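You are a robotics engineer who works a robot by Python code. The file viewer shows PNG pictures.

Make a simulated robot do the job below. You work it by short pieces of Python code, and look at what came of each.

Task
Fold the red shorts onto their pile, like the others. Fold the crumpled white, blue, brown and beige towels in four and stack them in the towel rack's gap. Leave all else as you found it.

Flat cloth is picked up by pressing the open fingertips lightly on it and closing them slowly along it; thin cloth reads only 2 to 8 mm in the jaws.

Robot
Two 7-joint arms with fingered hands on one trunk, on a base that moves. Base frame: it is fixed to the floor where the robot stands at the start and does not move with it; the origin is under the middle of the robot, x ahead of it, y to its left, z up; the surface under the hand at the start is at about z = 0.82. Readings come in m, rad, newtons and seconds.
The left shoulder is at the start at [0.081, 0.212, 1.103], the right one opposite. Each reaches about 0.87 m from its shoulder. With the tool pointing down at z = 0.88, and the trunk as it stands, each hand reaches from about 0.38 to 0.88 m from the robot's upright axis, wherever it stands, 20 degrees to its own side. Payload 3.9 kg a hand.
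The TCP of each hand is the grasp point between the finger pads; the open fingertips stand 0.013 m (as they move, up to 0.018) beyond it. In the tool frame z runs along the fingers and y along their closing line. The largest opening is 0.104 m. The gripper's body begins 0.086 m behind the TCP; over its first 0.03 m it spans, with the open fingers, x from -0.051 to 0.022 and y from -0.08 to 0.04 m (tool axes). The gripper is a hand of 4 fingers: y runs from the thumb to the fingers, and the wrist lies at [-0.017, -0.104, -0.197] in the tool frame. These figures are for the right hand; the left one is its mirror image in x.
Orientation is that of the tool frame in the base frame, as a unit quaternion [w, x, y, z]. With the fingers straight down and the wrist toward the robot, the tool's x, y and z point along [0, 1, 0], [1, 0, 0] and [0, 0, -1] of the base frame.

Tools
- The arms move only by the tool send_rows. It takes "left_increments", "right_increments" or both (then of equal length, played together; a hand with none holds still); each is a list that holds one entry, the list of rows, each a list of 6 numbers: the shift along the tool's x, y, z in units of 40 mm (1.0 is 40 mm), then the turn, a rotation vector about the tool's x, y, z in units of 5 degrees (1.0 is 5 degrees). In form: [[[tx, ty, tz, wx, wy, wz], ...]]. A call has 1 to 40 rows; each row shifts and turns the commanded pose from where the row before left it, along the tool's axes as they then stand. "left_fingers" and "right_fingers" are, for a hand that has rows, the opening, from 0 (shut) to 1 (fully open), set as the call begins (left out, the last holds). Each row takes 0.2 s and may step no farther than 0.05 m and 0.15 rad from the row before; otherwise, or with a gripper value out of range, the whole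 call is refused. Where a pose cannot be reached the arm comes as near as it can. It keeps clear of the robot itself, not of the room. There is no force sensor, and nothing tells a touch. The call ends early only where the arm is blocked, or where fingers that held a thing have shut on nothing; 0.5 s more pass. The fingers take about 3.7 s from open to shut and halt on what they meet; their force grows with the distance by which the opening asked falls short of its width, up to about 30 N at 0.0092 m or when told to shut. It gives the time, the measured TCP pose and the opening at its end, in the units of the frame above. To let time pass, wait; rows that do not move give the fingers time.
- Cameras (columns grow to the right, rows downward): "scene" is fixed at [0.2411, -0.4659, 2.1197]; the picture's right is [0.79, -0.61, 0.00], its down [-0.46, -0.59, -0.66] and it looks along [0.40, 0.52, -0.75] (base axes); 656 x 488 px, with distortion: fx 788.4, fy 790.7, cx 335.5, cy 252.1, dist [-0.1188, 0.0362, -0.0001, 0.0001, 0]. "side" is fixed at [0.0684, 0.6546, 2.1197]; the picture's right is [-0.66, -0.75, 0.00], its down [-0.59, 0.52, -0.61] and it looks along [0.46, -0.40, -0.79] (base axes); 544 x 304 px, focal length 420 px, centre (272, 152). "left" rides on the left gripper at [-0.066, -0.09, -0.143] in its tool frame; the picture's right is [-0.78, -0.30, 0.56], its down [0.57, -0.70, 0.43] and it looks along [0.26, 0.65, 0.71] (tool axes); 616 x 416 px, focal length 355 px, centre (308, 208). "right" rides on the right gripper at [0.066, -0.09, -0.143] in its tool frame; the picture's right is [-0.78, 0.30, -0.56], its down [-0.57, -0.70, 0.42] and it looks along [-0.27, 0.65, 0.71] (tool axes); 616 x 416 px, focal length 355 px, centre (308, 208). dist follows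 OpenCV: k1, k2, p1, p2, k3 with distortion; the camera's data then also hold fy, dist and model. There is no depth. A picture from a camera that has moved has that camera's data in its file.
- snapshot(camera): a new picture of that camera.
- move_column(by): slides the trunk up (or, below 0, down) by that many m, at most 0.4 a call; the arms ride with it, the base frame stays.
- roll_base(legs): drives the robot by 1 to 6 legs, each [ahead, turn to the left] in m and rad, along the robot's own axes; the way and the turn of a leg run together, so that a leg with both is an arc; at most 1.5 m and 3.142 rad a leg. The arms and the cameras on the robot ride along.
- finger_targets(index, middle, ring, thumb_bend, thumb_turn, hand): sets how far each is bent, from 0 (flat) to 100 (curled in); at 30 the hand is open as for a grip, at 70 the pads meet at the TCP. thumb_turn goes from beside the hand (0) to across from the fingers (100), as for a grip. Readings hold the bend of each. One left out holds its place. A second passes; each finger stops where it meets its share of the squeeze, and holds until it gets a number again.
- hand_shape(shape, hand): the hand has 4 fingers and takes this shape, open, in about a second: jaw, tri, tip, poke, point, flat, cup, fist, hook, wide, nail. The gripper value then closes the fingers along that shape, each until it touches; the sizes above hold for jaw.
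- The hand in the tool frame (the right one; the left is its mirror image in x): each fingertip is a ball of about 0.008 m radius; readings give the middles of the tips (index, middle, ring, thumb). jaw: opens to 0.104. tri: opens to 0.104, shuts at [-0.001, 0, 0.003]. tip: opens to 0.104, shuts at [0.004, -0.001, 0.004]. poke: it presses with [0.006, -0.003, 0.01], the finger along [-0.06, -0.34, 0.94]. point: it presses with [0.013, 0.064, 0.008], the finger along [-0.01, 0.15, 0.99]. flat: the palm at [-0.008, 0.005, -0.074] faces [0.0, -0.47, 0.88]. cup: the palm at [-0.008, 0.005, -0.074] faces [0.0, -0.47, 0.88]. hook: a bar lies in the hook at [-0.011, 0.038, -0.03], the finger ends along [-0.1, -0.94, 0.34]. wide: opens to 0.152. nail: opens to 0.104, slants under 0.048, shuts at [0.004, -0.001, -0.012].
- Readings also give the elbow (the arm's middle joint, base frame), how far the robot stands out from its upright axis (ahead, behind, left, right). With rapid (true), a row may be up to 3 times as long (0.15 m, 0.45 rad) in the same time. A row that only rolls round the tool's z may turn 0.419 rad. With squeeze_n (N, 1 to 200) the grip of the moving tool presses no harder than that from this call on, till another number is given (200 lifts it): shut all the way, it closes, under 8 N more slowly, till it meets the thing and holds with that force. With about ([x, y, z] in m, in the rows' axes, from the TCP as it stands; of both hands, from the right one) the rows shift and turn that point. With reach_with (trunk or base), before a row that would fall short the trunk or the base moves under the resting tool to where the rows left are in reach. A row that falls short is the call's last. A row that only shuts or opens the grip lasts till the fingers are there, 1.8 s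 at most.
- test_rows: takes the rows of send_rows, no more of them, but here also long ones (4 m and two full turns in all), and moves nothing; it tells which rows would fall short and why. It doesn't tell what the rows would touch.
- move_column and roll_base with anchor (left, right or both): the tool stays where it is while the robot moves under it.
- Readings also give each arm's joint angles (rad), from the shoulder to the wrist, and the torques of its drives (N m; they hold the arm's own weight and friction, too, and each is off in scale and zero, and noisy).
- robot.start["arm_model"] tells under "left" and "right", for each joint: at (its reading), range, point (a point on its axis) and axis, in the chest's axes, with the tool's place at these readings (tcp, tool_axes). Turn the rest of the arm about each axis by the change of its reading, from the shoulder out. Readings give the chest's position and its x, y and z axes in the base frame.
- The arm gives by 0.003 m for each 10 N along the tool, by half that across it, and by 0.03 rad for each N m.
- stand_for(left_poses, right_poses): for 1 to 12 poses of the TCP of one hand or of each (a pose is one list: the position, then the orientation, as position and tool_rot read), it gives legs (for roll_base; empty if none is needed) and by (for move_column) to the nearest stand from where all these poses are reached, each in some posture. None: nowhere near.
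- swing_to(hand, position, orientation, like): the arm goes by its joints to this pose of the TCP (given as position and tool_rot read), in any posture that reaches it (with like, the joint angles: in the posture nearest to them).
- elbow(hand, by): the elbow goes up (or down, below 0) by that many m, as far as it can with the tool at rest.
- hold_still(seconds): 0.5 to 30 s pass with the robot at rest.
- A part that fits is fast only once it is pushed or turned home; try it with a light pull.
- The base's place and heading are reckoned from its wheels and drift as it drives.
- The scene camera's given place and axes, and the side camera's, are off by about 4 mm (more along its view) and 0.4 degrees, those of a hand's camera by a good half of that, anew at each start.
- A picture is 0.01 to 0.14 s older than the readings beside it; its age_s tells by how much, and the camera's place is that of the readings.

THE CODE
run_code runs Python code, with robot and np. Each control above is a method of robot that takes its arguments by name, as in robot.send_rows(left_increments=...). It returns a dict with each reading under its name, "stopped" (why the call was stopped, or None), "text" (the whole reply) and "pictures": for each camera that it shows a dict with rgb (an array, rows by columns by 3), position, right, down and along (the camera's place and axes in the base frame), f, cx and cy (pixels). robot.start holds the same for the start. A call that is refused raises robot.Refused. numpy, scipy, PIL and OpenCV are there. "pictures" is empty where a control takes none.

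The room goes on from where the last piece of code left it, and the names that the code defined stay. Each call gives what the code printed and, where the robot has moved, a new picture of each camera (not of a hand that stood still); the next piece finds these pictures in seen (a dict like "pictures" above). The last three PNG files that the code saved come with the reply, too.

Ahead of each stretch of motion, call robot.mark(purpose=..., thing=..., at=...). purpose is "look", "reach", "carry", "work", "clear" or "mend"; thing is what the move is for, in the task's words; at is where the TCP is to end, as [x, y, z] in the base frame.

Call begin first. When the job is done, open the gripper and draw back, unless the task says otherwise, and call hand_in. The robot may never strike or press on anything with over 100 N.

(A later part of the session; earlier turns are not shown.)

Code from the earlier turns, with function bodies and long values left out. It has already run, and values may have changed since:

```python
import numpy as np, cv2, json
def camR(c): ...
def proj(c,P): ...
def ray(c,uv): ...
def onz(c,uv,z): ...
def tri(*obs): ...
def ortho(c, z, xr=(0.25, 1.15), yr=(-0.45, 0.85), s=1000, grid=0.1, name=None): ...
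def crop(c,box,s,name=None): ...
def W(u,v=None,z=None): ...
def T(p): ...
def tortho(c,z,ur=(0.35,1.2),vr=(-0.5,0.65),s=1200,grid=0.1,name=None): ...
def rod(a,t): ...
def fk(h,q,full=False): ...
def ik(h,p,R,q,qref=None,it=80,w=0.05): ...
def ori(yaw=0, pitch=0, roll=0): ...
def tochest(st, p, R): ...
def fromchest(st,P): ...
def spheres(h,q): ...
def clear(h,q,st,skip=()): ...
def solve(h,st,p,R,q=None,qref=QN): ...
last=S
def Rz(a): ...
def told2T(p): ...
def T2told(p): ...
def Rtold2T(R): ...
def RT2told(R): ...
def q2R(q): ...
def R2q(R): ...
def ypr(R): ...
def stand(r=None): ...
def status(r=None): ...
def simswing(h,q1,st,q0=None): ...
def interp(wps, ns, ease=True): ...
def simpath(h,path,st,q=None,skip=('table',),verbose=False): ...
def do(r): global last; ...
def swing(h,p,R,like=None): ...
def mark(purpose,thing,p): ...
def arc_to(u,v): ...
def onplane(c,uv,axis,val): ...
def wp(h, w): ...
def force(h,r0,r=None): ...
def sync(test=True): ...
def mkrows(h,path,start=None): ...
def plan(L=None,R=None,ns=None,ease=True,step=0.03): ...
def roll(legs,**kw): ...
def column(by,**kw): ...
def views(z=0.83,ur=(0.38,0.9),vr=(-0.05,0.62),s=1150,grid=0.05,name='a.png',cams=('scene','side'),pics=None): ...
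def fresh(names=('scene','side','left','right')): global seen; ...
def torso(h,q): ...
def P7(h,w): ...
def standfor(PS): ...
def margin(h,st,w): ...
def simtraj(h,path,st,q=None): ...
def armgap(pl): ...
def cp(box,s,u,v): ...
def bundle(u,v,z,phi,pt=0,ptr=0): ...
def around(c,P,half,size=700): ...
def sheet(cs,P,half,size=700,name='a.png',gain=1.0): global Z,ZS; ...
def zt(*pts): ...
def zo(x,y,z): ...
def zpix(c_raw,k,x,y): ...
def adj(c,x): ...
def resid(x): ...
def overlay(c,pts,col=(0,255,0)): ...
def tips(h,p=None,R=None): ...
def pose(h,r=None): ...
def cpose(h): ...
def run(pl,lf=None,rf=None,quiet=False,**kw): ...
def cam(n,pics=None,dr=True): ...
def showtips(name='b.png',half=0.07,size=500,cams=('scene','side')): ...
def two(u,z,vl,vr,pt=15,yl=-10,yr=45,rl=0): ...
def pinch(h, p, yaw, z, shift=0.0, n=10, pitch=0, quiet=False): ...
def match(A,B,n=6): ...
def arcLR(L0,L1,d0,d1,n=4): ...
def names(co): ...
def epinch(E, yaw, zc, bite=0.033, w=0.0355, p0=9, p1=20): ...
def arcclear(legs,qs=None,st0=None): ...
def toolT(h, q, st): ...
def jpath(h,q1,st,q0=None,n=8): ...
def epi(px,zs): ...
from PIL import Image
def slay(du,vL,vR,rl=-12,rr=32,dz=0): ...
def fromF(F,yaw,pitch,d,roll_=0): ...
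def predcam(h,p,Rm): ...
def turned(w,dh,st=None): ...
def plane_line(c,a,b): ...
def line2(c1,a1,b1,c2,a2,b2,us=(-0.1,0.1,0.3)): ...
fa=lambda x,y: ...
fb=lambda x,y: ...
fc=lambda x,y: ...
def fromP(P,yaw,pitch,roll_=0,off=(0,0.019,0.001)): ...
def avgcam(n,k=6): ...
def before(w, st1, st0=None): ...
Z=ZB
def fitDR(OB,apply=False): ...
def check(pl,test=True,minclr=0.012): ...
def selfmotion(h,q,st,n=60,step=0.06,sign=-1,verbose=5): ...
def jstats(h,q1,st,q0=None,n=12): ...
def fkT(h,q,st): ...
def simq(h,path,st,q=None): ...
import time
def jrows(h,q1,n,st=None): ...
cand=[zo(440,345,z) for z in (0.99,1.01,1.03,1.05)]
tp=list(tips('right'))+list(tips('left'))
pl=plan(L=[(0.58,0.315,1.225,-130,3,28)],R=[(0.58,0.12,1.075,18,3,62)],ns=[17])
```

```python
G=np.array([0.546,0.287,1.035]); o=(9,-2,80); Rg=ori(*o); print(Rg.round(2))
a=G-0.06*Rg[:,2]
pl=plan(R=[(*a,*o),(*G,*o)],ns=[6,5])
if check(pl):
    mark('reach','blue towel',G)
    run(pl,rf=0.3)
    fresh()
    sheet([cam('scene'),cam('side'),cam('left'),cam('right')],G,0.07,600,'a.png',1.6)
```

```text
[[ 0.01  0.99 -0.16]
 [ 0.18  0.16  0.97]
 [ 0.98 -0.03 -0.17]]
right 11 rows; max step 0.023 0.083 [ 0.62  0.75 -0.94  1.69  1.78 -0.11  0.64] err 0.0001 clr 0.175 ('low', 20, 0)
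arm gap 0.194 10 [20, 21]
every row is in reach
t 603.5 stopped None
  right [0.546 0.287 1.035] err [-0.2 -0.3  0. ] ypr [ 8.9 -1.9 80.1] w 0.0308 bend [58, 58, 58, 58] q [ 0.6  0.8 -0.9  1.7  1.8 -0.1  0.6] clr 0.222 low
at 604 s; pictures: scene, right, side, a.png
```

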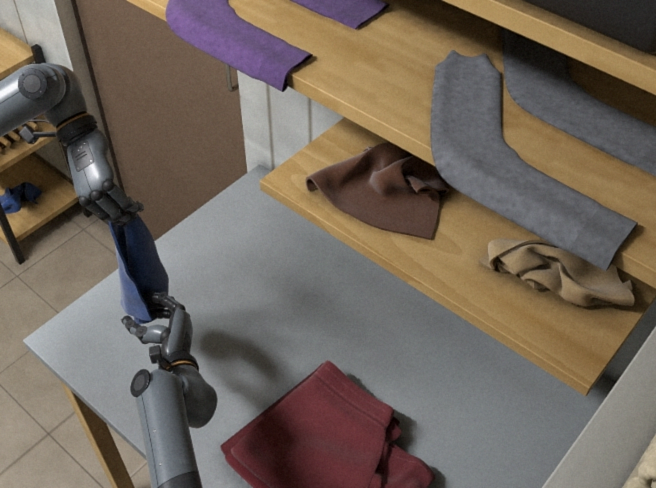

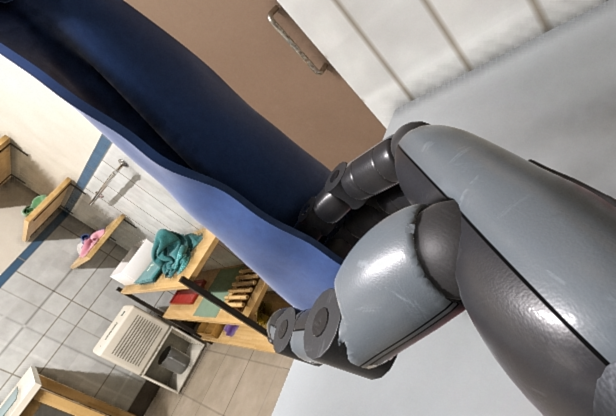

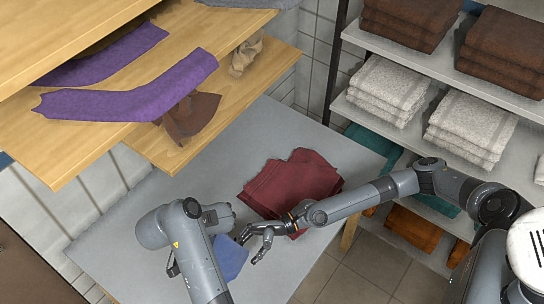

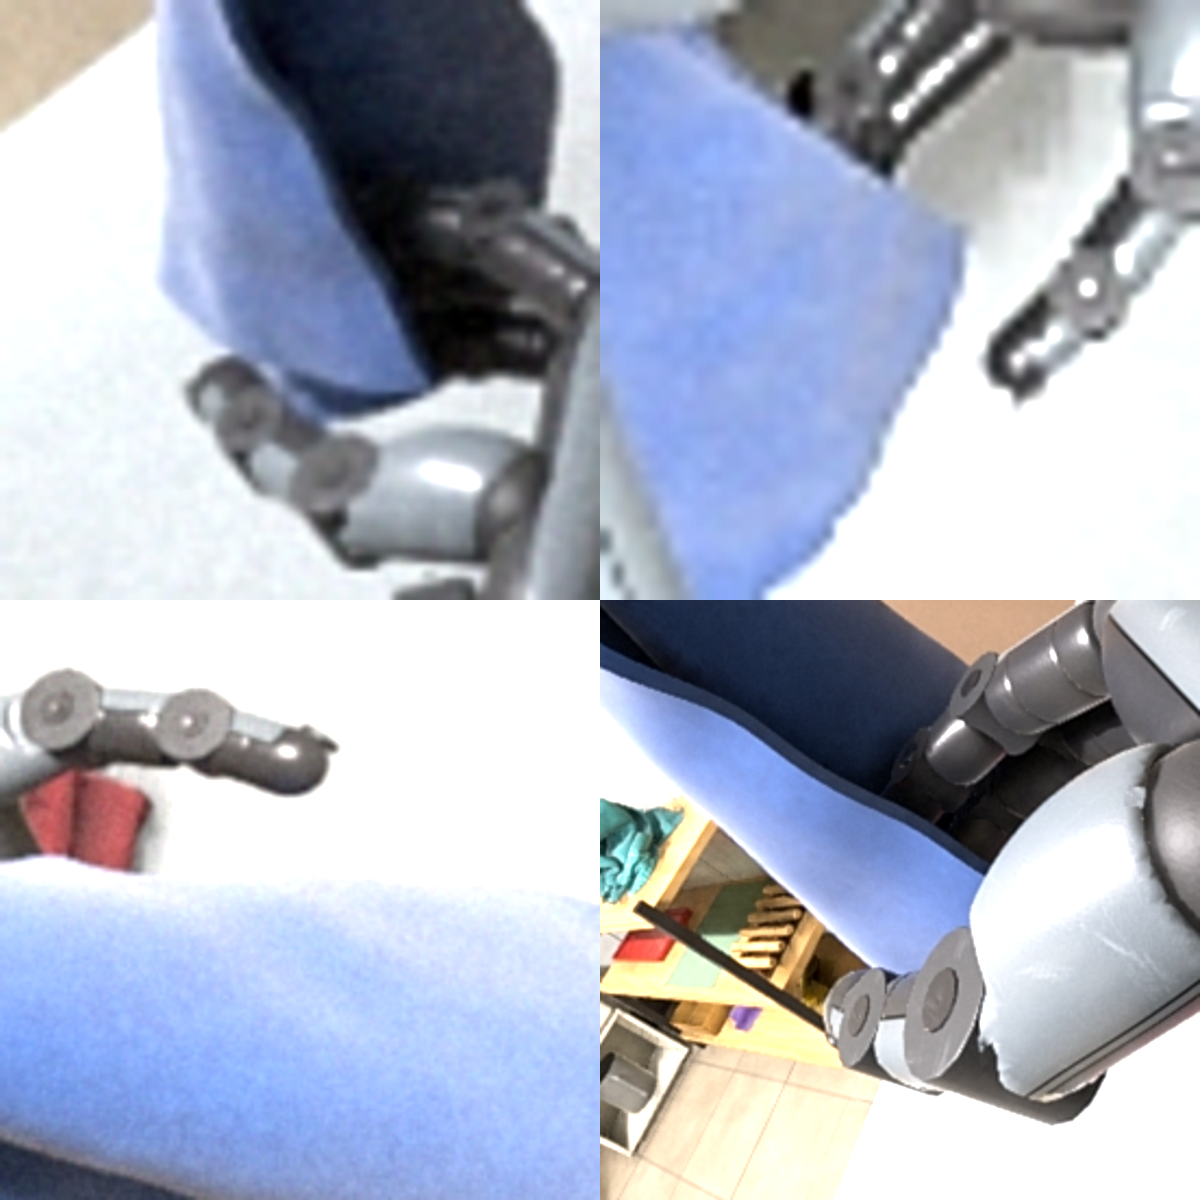

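```python
P,Rr=pose('right')
th=zt((228,385),(1012,352),(298,765)); C=zt((432,387),(965,232)); print(th,C)
ct=(C[0]-P)@Rr; tt=(th[0]-P)@Rr
print('corner in tool',ct,'thumb',tt,last['right_fingertips'][3])
for a,b in [((330,190),(905,185)),((290,370),(925,355))]:
    match([a,(a[0]+1,a[1]+1)],[(965,232),(900,182),(780,105)] if b[1]<300 else [(965,240),(950,310),(900,430),(850,510)],2)
```

```text
(array([0.517, 0.282, 1.04 ]), array([0.001, 0.002, 0.003])) (array([0.554, 0.258, 1.02 ]), array([0.002, 0.002]))
corner in tool [-0.02   0.004 -0.026] thumb [ 0.004 -0.03  -0.001] [-0.0002, -0.0244, 0.0029]
[330. 190.] [895. 179.] (array([0.554, 0.278, 1.079]), array([0., 0.]))
[331. 191.] [895. 179.] (array([0.554, 0.277, 1.079]), array([0., 0.]))
[290. 370.] [919. 385.] (array([0.539, 0.293, 1.013]), array([0., 0.]))
[291. 371.] [919. 385.] (array([0.539, 0.293, 1.012]), array([0., 0.]))
at 604 s; pictures: none, as the robot has not moved
```

```python
G2=G+Rg@np.array([-0.003,0.002,0.004])
mark('work','blue towel',G2)
run(plan(R=[(*G2,*o)],ns=[6]),rf=0.0)
fresh()
sheet([cam('scene'),cam('side'),cam('left'),cam('right')],G,0.07,600,'a.png',1.6)
```

```text
t 607.6 stopped None
  right [0.547 0.29  1.03 ] err [-0.1 -0.9 -0.8] ypr [ 8.8 -2.  80.1] w 0.0 bend [68, 70, 72, 70] q [ 0.6  0.7 -0.9  1.7  1.8 -0.1  0.6] clr 0.223 low
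at 608 s; pictures: scene, right, side, a.png
```

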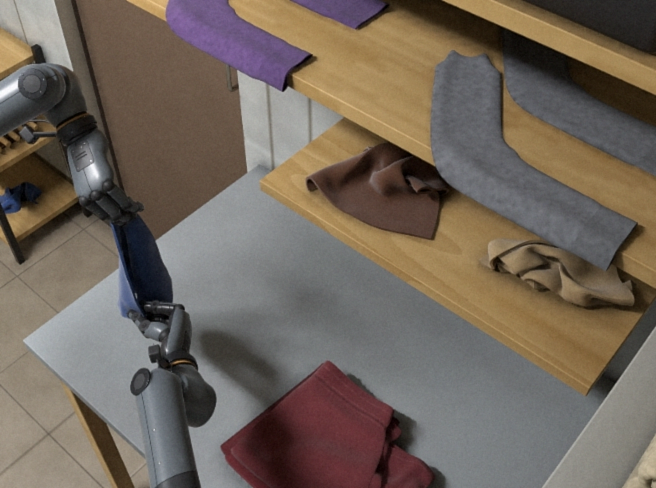

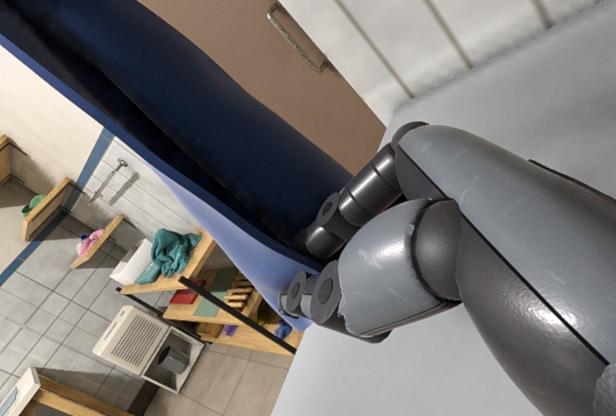

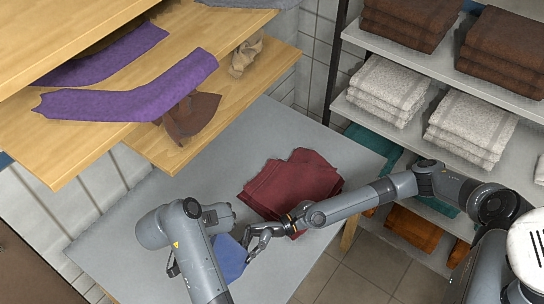

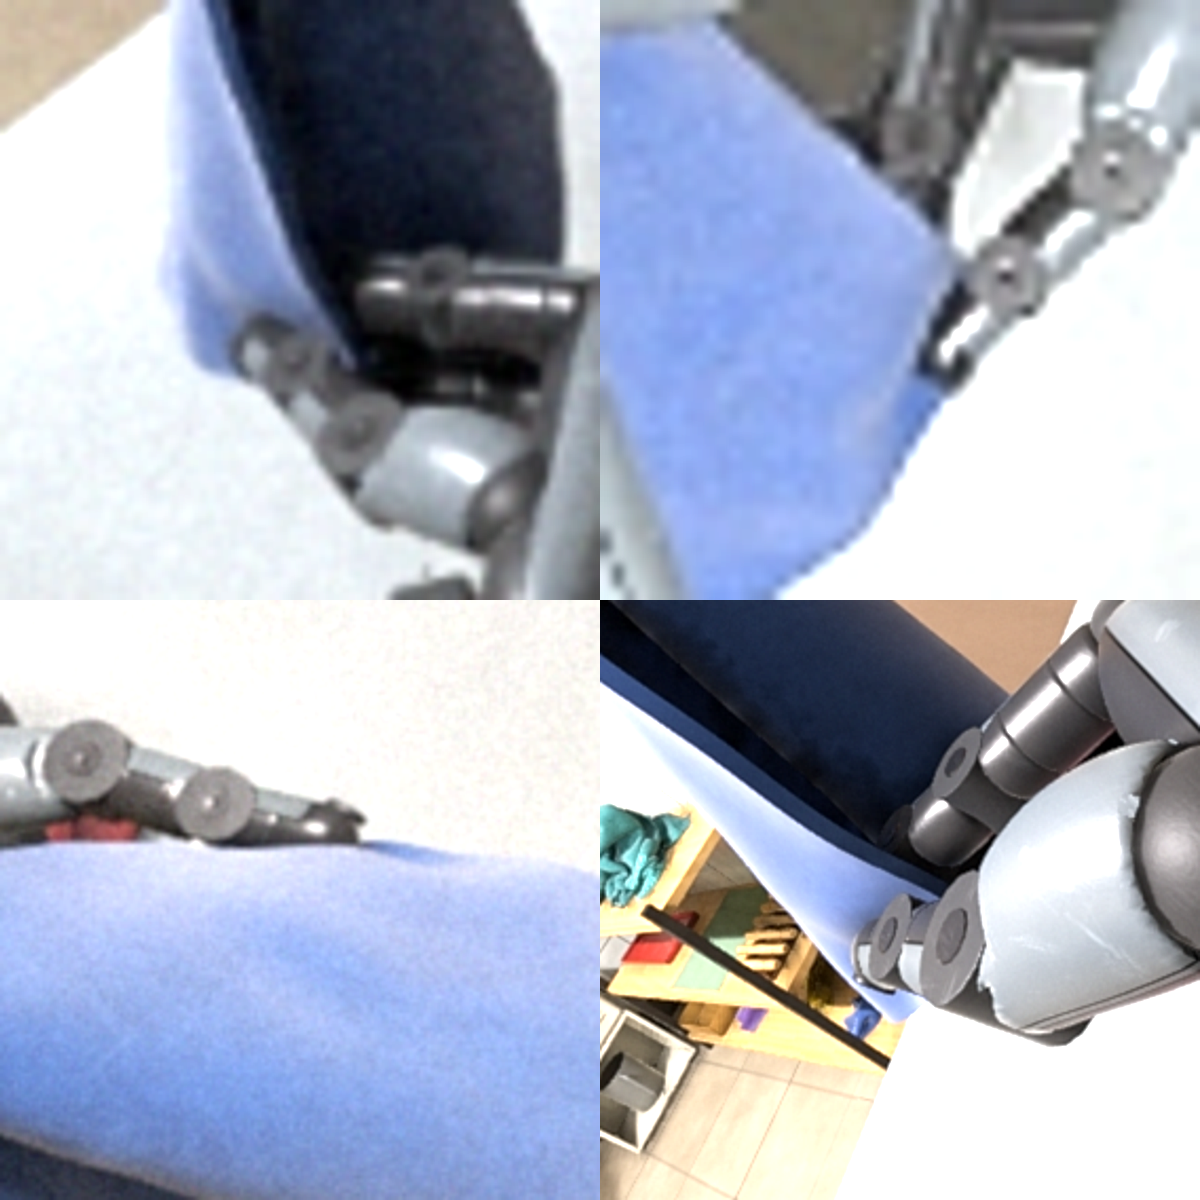

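```python
pl=plan(L=[(0.592,0.36,1.195,-78,2,18),(0.605,0.385,1.15,-32,0,8),(0.61,0.39,1.13,-6,0,0)],R=[(0.57,0.235,1.07,8,0,58),(0.60,0.205,1.11,7,0,30),(0.61,0.192,1.13,6,0,14)],ns=[9,8,5])
d=[np.linalg.norm(a[0]-b[0]) for a,b in zip(pl['left'],pl['right'])];print(np.round(d,3))
if check(pl):
    mark('work','blue towel',(0.61,0.39,1.13))
    run(pl)
    time.sleep(2)
    fresh()
    sheet([cam('scene'),cam('side'),cam('left'),cam('right')],np.array([0.61,0.29,1.02]),0.2,600,'a.png',1.4)
```

```text
[0.194 0.191 0.187 0.183 0.181 0.179 0.179 0.178 0.178 0.178 0.177 0.177 0.177 0.178 0.18  0.182 0.184 0.187 0.19  0.193 0.196 0.198]
left 22 rows; max step 0.007 0.118 [ 1.2   1.03 -1.14  1.75  1.02 -1.09  0.88] err 0.0002 clr 0.093 ('sock', 15, 0)
right 22 rows; max step 0.009 0.069 [ 2.46  0.35 -2.54  1.72  2.83 -0.03  0.67] err 0.1101 clr 0.158 ('low', 19, 16)
arm gap 0.021 21 [21, 21]
every row is in reach
ARMS TOO CLOSE
at 608 s; pictures: scene, side
```

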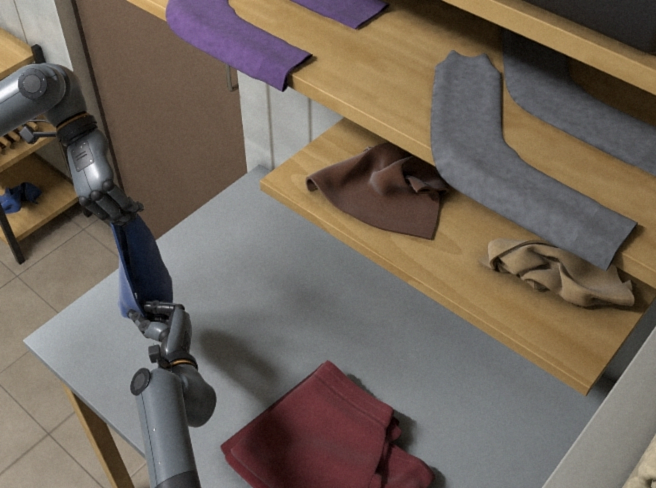

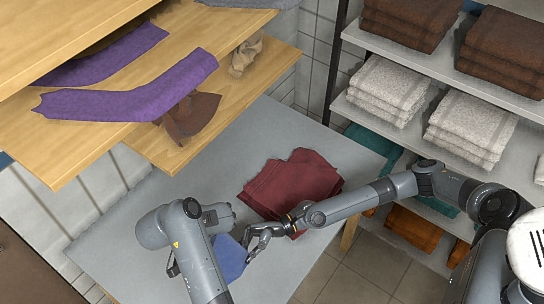

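```python
st=stand()
wR=(0.61,0.192,1.13,7,0,22); wL=(0.61,0.39,1.13,-7,0,-4)
qr=np.array([0.74,0.54,-0.55,1.68,0.9,-1.14,0.9])
q1,e=solve('right',st,*wp('right',wR),q=qr,qref=qr); print(q1.round(2),e)
pl=plan(L=[(0.592,0.365,1.195,-78,2,18),(0.605,0.385,1.15,-32,0,6),wL],ns=[9,8,5])
pl['right']=jrows('right',q1,22)
print(np.array([np.r_[p,ypr(Rm)] for p,Rm in pl['right']])[::3].round(3))
d=[np.linalg.norm(a[0]-b[0]) for a,b in zip(pl['left'],pl['right'])];print(np.round(d,3))
print(simq('right',pl['right'],st)[0][::3].round(2))
ok=check(pl)
```

```text
[ 0.78  0.62 -0.59  1.78  0.73 -1.29  1.  ] 1.684085759573403e-05
[[ 0.546  0.293  1.034 10.297 -1.553 78.942]
 [ 0.541  0.3    1.046 15.181 -0.144 73.843]
 [ 0.539  0.301  1.056 19.948  0.572 65.858]
 [ 0.546  0.292  1.066 22.552  0.163 55.718]
 [ 0.561  0.272  1.078 21.708 -0.797 44.826]
 [ 0.581  0.245  1.094 17.639 -1.293 34.778]
 [ 0.599  0.215  1.113 11.987 -0.876 26.923]
 [ 0.61   0.192  1.13   7.    -0.    22.   ]]
[0.194 0.189 0.183 0.178 0.173 0.169 0.165 0.161 0.157 0.154 0.15  0.148 0.146 0.147 0.149 0.153 0.159 0.167 0.175 0.183 0.191 0.198]
[[ 0.63  0.73 -0.93  1.67  1.79 -0.14  0.61]
 [ 0.71  0.76 -0.97  1.68  1.77 -0.21  0.62]
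 [ 0.83  0.81 -1.06  1.7   1.68 -0.28  0.71]
 [ 0.96  0.87 -1.15  1.73  1.51 -0.36  0.87]
 [ 1.05  0.92 -1.19  1.76  1.33 -0.48  1.03]
 [ 1.12  0.96 -1.21  1.79  1.18 -0.63  1.17]
 [ 1.18  1.   -1.22  1.82  1.07 -0.77  1.27]
 [ 1.22  1.03 -1.23  1.84  1.01 -0.88  1.35]]
left 22 rows; max step 0.008 0.118 [ 1.18  1.05 -1.12  1.75  1.09 -1.03  0.85] err 0.0001 clr 0.093 ('sock', 15, 0)
right 22 rows; max step 0.013 0.064 [ 1.22  1.03 -1.23  1.84  1.01 -0.88  1.35] err 0.0002 clr 0.151 ('low', 19, 20)
arm gap 0.099 13 [20, 20]
every row is in reach
at 608 s; pictures: scene, side
```

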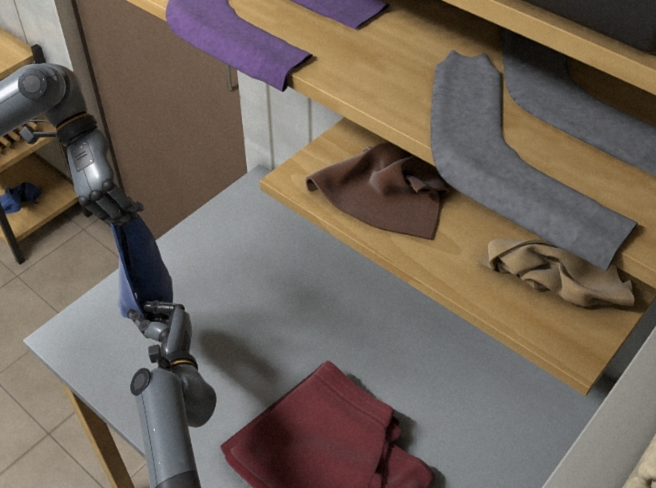

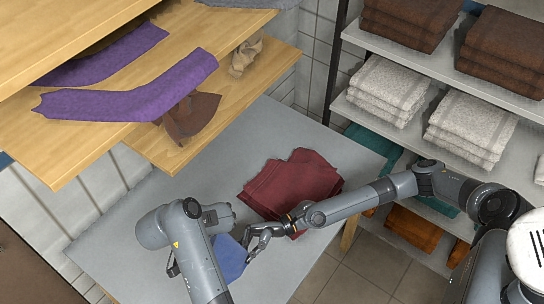

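```python
mark('work','blue towel',wL[:3])
run(pl)
time.sleep(2)
fresh()
sheet([cam('scene'),cam('side'),cam('left'),cam('right')],np.array([0.61,0.29,1.02]),0.2,650,'a.png',1.4)
```

```text
t 613.1 stopped None
  left [0.609 0.39  1.13 ] err [-0.7 -0.4  0.1] ypr [-7.   0.3 -4. ] w 0.0 bend [68, 71, 72, 70] q [ 1.2  1.  -1.1  1.7  1.1 -1.   0.8] clr 0.185 sock
  right [0.609 0.191 1.129] err [-0.7 -1.1 -0.5] ypr [ 7.  0. 22.] w 0.0 bend [68, 70, 72, 70] q [ 1.2  1.  -1.2  1.8  1.  -0.9  1.4] clr 0.152 low
at 615 s; pictures: scene, right, left, side, a.png
```

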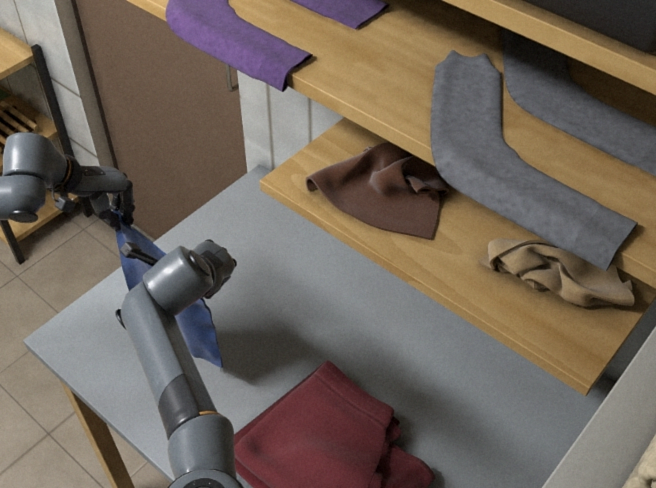

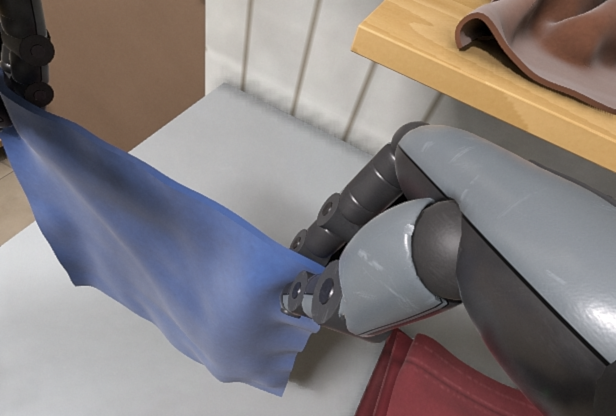

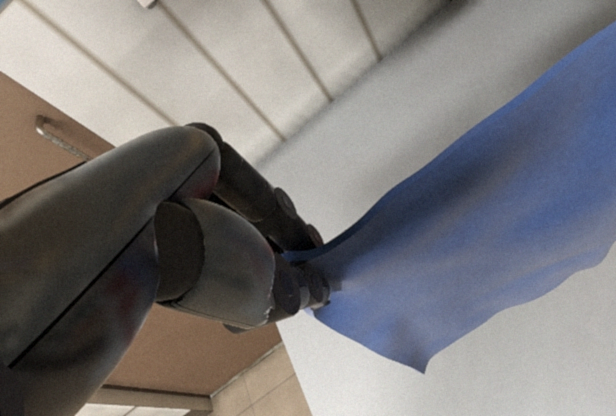

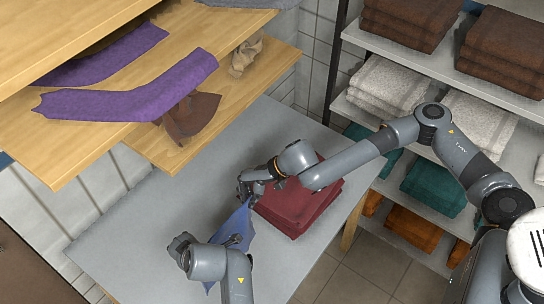

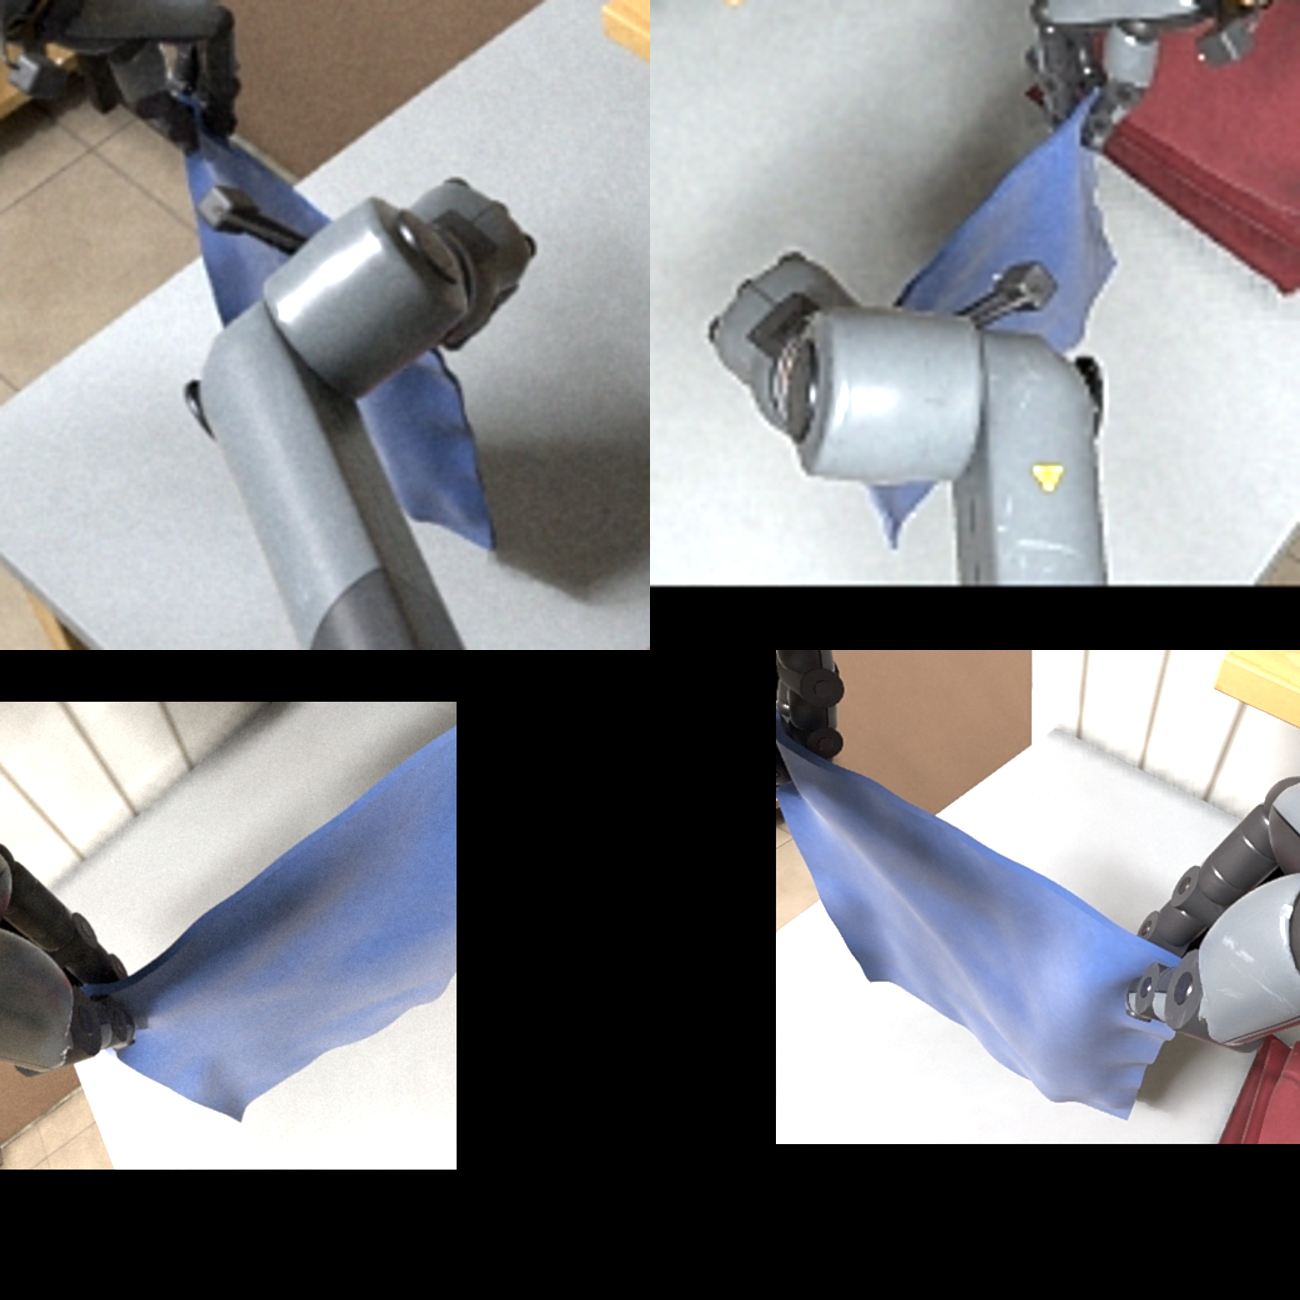

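```python
BR=zt((494,548),(1116,264),(1128,1118)); BL=zt((894,548),(241,1121),(872,981)); print(BR,BL,np.linalg.norm(BR[0]-BL[0]))
print('top edge'); match([(130,975),(210,912),(330,823),(456,725)],[(790,745),(850,775),(950,825),(1050,885),(1180,958)],3)
```

```text
(array([0.61 , 0.161, 0.904]), array([0.   , 0.002, 0.002])) (array([0.601, 0.401, 0.901]), array([0.001, 0.003, 0.004])) 0.2399657892283815
top edge
[130. 975.] [892. 796.] (array([0.659, 0.383, 1.078]), array([0., 0.]))
[170. 944.] [950. 825.] (array([0.67 , 0.352, 1.064]), array([0., 0.]))
[210. 912.] [975. 840.] (array([0.657, 0.322, 1.081]), array([0., 0.]))
[210. 912.] [975. 840.] (array([0.657, 0.322, 1.081]), array([0., 0.]))
[270. 868.] [1025.  870.] (array([0.65 , 0.282, 1.089]), array([0., 0.]))
[330. 823.] [1077.  900.] (array([0.645, 0.246, 1.093]), array([0., 0.]))
[330. 823.] [1077.  900.] (array([0.645, 0.246, 1.093]), array([0., 0.]))
[393. 774.] [1131.  931.] (array([0.641, 0.212, 1.099]), array([0., 0.]))
[456. 725.] [1180.  958.] (array([0.635, 0.185, 1.107]), array([0., 0.]))
at 615 s; pictures: none, as the robot has not moved
```

```python
mark('work','blue towel',(0.42,0.392,0.908))
column(-0.068)
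def slay2(pts,vL,vR,yl,yr,rl,rr):
    return [(u,vL,z,yl,p,rl) for u,z,p in pts],[(u,vR,z,yr,p,rr) for u,z,p in pts]
L_,R_=slay2([(0.598,1.05,0),(0.545,1.022,4),(0.462,0.95,8),(0.42,0.908,8)],0.392,0.190,-5,5,-5,20)
pl=plan(L=L_,R=R_,ns=[2,4,6,4])
if check(pl):
    run(pl)
    fresh()
    views(0.825,(0.36,0.70),(0.05,0.50),1300,0.05,'a.png',('scene','side','left','right'))
```

```text
t 616.5 stopped None stand [-0.051  0.188  5.408  1.248] out [0.73, 0.24, 0.48, 0.47]
  left [0.609 0.389 1.063] ypr [-7.   0.3 -3.9] w 0.0 bend [68.0, 71.0, 72.0, 70.0, 100.0] q [ 1.19  1.05 -1.13  1.72  1.1  -1.02  0.83] clr (np.float64(0.197), 'low', 20)
  right [0.61  0.191 1.062] ypr [ 7.   0.2 22. ] w 0.0 bend [68.0, 70.0, 72.0, 70.0, 100.0] q [ 1.24  1.04 -1.25  1.84  1.02 -0.86  1.36] clr (np.float64(0.15), 'low', 19)
left 16 rows; max step 0.019 0.023 [ 0.52  1.34 -1.2   2.29  0.11 -0.82  1.48] err 0.0002 clr 0.203 ('low', 20, 0)
right 16 rows; max step 0.019 0.028 [ 0.71  1.08 -1.44  2.26 -0.06 -0.99  1.94] err 0.0002 clr 0.156 ('low', 19, 0)
arm gap 0.096 1 [21, 21]
every row is in reach
t 620.4 stopped None
  left [0.419 0.392 0.908] err [-0.8  0.   0.5] ypr [-5.   7.7 -5.1] w 0.0 bend [68, 71, 72, 70] q [ 0.5  1.3 -1.2  2.3  0.1 -0.8  1.4] clr 0.401 low
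  right [0.419 0.19  0.908] err [-0.8  0.   0.4] ypr [ 4.8  7.5 19.9] w 0.0 bend [68, 70, 72, 70] q [ 0.7  1.1 -1.4  2.3 -0.1 -1.   1.9] clr 0.193 rack2
at 620 s; pictures: scene, right, left, side, a.png
```

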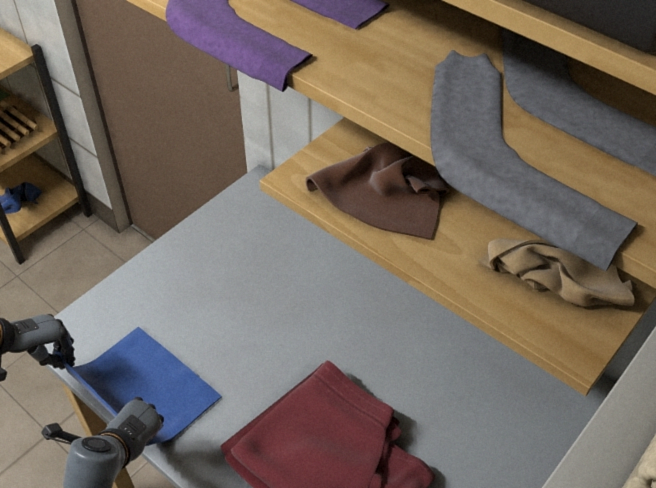

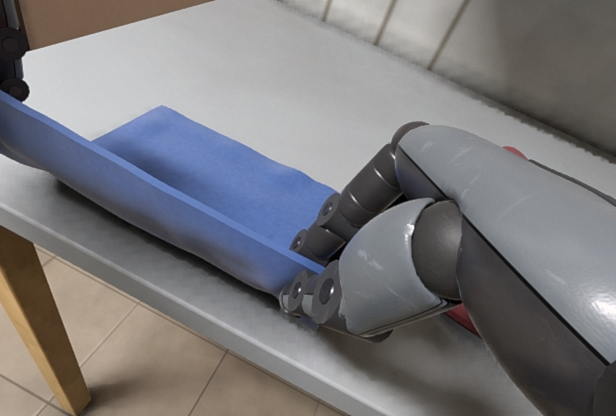

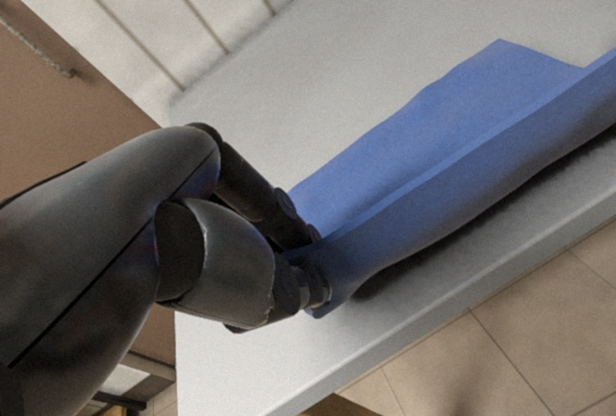

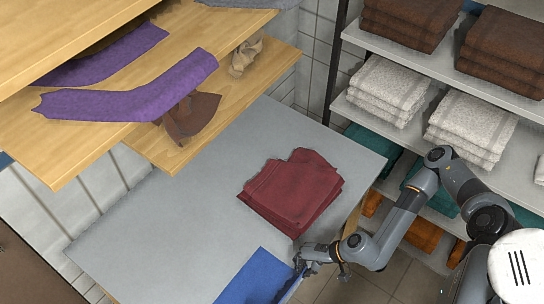

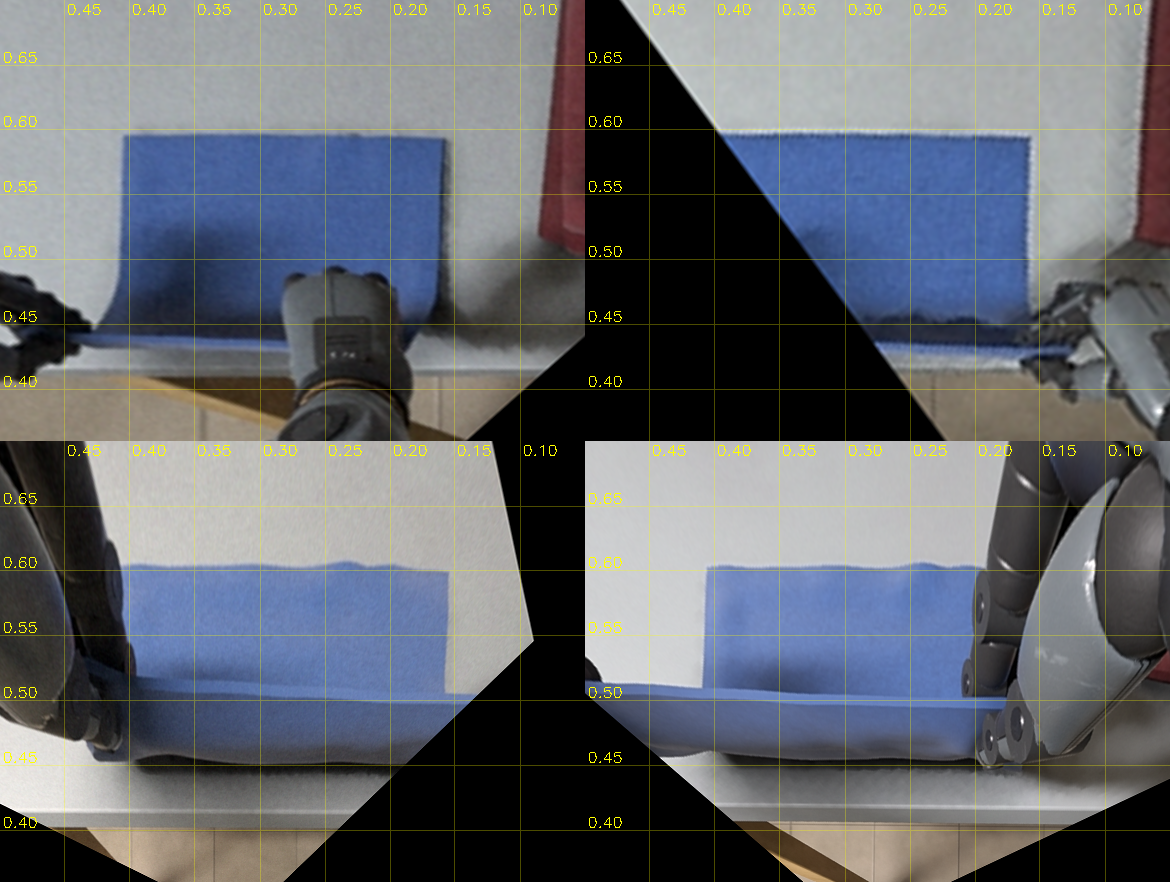

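```python
pl=plan(L=[(0.462,0.39,0.922,-5,3,-5),(0.512,0.387,0.898,-5,-3,-5),(0.560,0.384,0.856,-5,-7,-5)],
        R=[(0.461,0.188,0.922,5,3,20),(0.511,0.185,0.899,4,-3,19),(0.559,0.182,0.857,4,-7,18)],ns=[4,4,6])
if check(pl):
    mark('work','blue towel',(0.56,0.384,0.856))
    run(pl)
    fresh()
    views(0.828,(0.42,0.66),(0.10,0.46),1600,0.02,'a.png',('scene','side','left','right'))
```

```text
left 14 rows; max step 0.015 0.029 [ 0.92  0.91 -1.3   1.64  0.81 -0.84  1.01] err 0.0001 clr 0.306 ('low', 18, 13)
right 14 rows; max step 0.015 0.030 [ 1.    0.88 -1.46  1.71  0.67 -0.75  1.57] err 0.0001 clr 0.193 ('rack2', 5, 0)
arm gap 0.086 13 [21, 21]
every row is in reach
t 623.7 stopped None
  left [0.56  0.384 0.855] err [-0.2 -0.1 -0.8] ypr [-4.9 -7.2 -4.9] w 0.0 bend [68, 71, 72, 70] q [ 0.9  0.9 -1.3  1.6  0.8 -0.8  1. ] clr 0.304 low
  right [0.559 0.182 0.857] err [-0.4  0.3 -0.5] ypr [ 3.7 -6.9 17.8] w 0.0 bend [68, 70, 72, 70] q [ 1.   0.9 -1.5  1.7  0.7 -0.8  1.6] clr 0.253 rack2
at 624 s; pictures: scene, right, left, side, a.png
```

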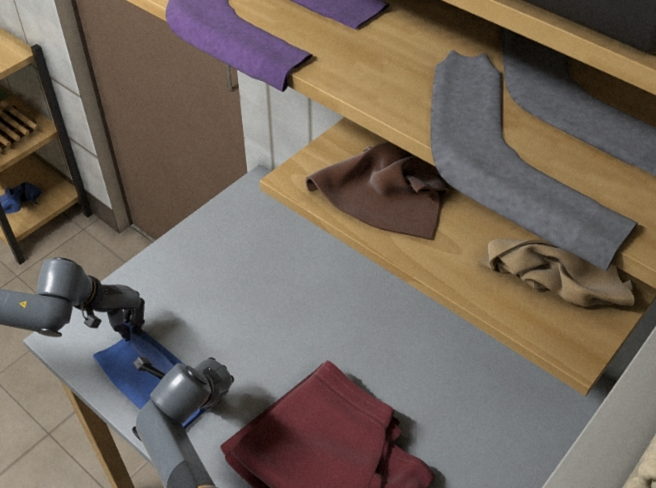

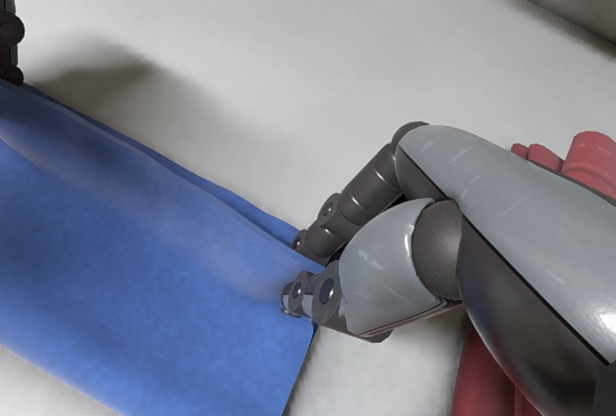

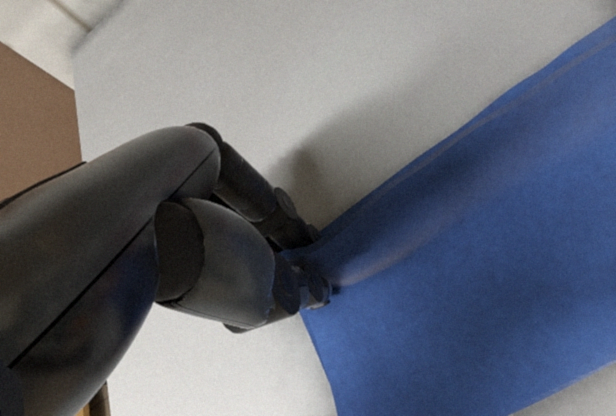

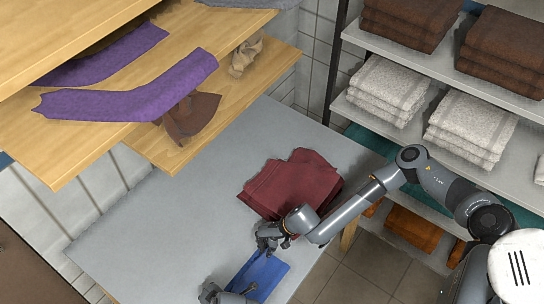

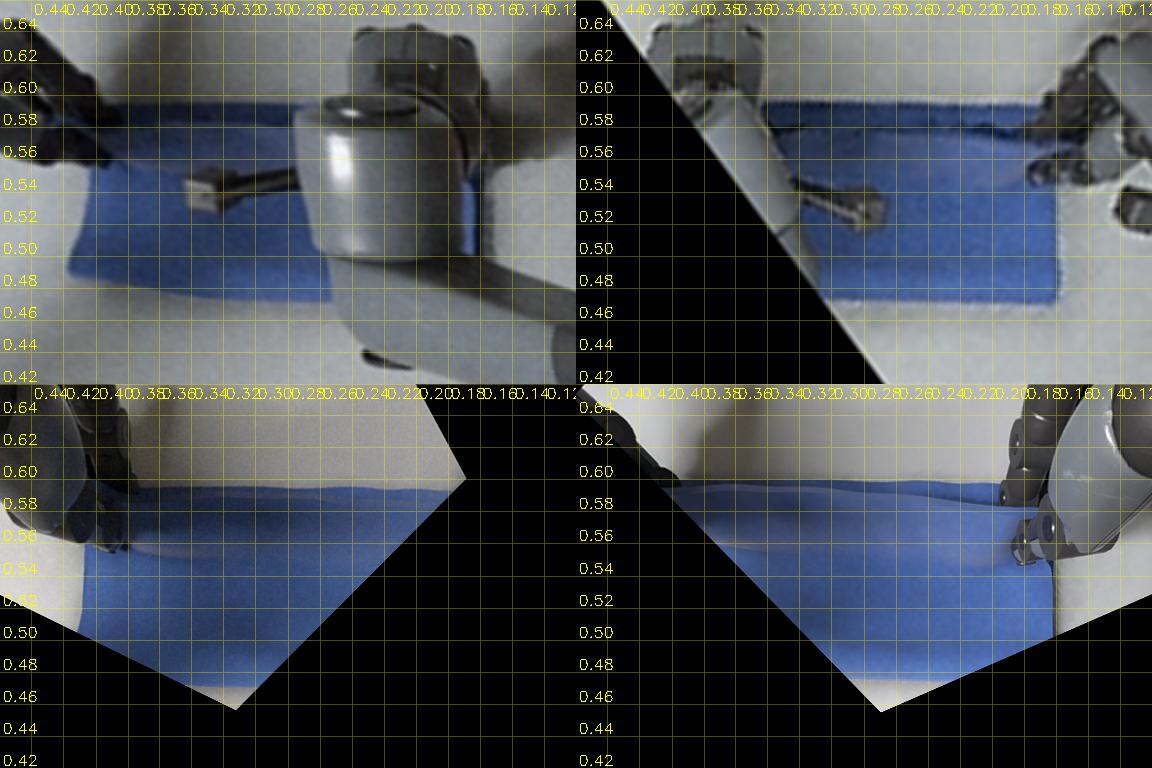

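```python
pl=plan(L=[(0.578,0.384,0.858,-5,-7,-5),(0.592,0.386,0.895,-12,-4,-4),(0.537,0.395,0.895,-88,4,0)],
        R=[(0.577,0.182,0.860,4,-7,18),(0.588,0.175,0.90,4,-4,17),(0.44,0.035,0.97,10,14,0)],ns=[6,3,14])
if check(pl):
    mark('clear','blue towel',(0.537,0.395,0.895))
    run(pl,lf=0.49,rf=0.53)
    fresh()
    views(0.828,(0.42,0.66),(0.10,0.46),1600,0.05,'a.png',('scene','side','left','right'))
```

```text
left 23 rows; max step 0.019 0.123 [ 1.01  0.88 -1.08  1.31  2.02 -1.11 -1.25] err 0.0002 clr 0.261 ('low', 20, 8)
right 23 rows; max step 0.021 0.040 [ 0.78  1.61 -1.45  2.48 -0.03 -0.92  1.74] err 0.0001 clr 0.125 ('rack2', 5, 22)
arm gap 0.086 5 [21, 21]
every row is in reach
t 628.9 stopped None
  left [0.537 0.396 0.895] err [-0.4  0.6 -0.1] ypr [-88.1   4.    0.1] w 0.0515 bend [50, 50, 50, 50] q [ 1.   0.9 -1.   1.3  2.  -1.2 -1.3] clr 0.297 low
  right [0.44  0.035 0.971] err [-0.5  0.1  0.5] ypr [ 9.8 13.7 -0.1] w 0.0562 bend [49, 49, 49, 48] q [ 0.8  1.6 -1.4  2.5 -0.  -0.9  1.7] clr 0.125 rack2
at 629 s; pictures: scene, right, left, side, a.png
```

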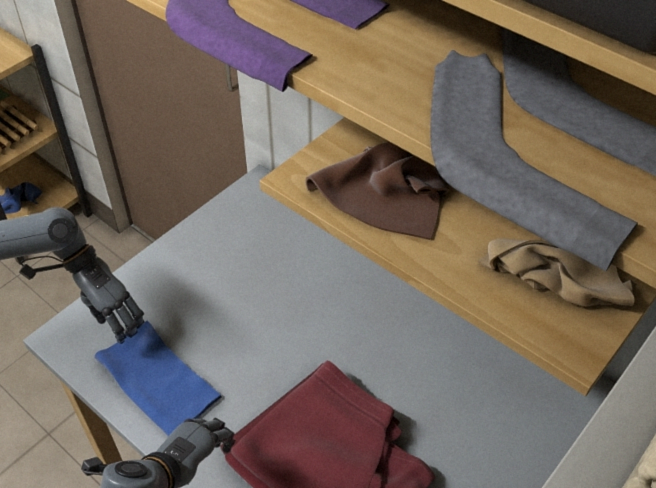

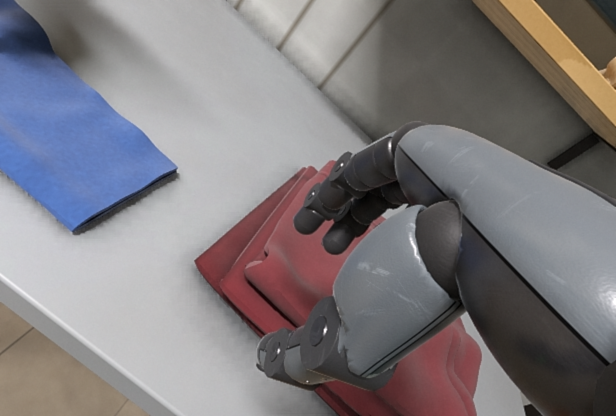

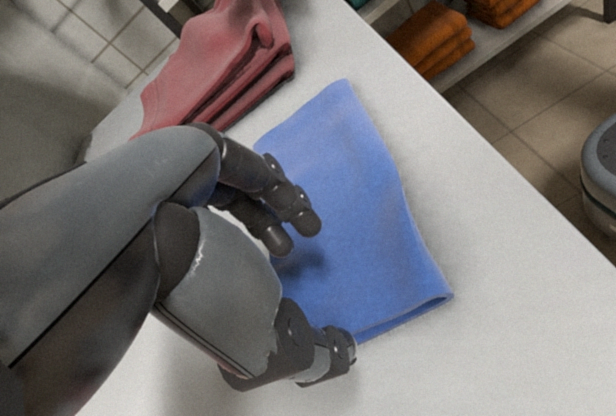

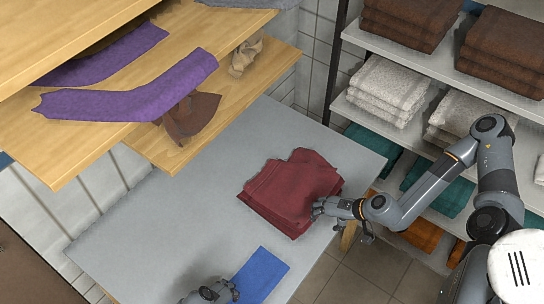

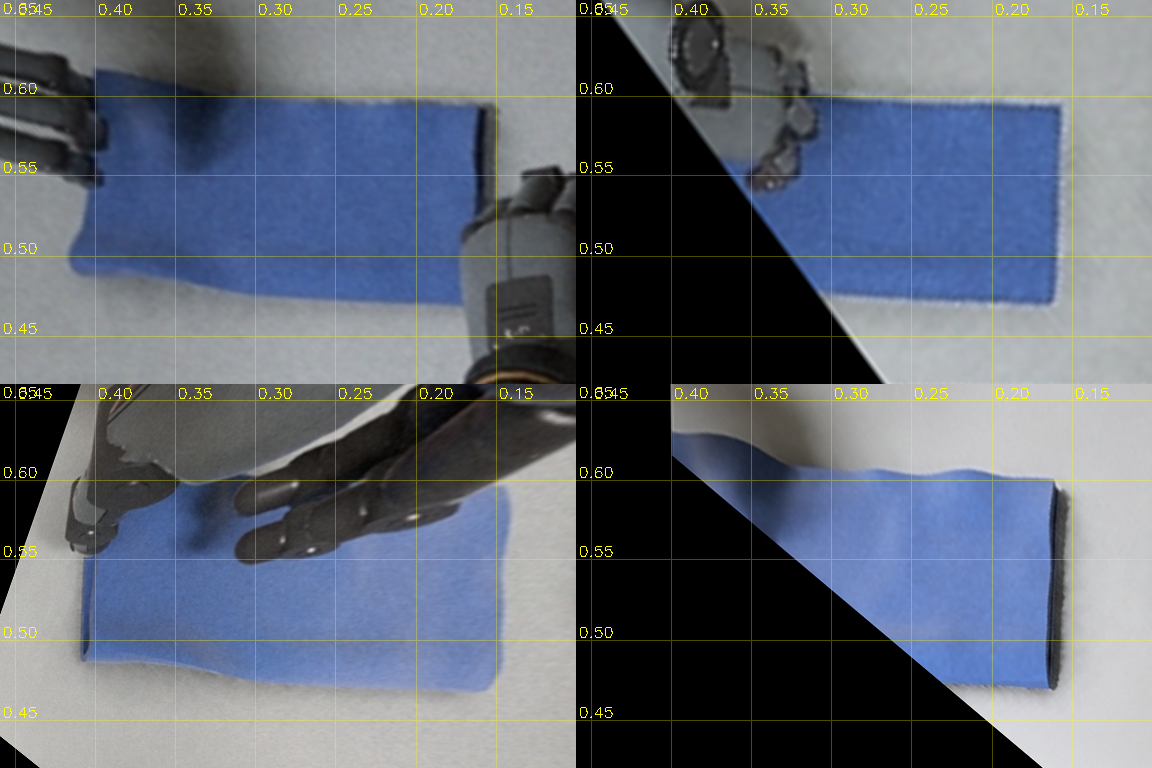

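```python
w0,ws,ns=epinch((0.541,0.407),-91,0.834,0.049,0.0515,4,9)
print(np.round(w0,3),ns)
up=list(w0); up[2]=0.862
pl=plan(L=[tuple(up),w0],ns=[3,4])
if check(pl):
    mark('reach','blue towel',w0[:3])
    run(pl)
    print(tips('left').round(4))
    fresh(['left','scene'])
    sheet([cam('scene'),cam('left')],np.array([0.541,0.39,0.83]),0.07,600,'a.png',1.3)
```

```text
[  0.541   0.391   0.834 -91.      4.      0.   ] [1, 5, 4, 2]
left 7 rows; max step 0.013 0.023 [ 0.97  0.72 -1.07  1.09  1.98 -1.14 -1.42] err 0.0002 clr 0.3 ('low', 13, 2)
arm gap 0.298 0 [20, 20]
every row is in reach
t 630.8 stopped None
  left [0.54  0.391 0.839] err [-0.5 -0.7  4.8] ypr [-91.1   4.2   0.1] w 0.0515 bend [51, 50, 50, 50] q [ 1.   0.7 -1.   1.   2.  -1.2 -1.4] clr 0.298 low
[[0.529 0.357 0.837]
 [0.55  0.356 0.837]
 [0.572 0.357 0.841]
 [0.541 0.424 0.834]]
at 631 s; pictures: scene, left, side, a.png
```

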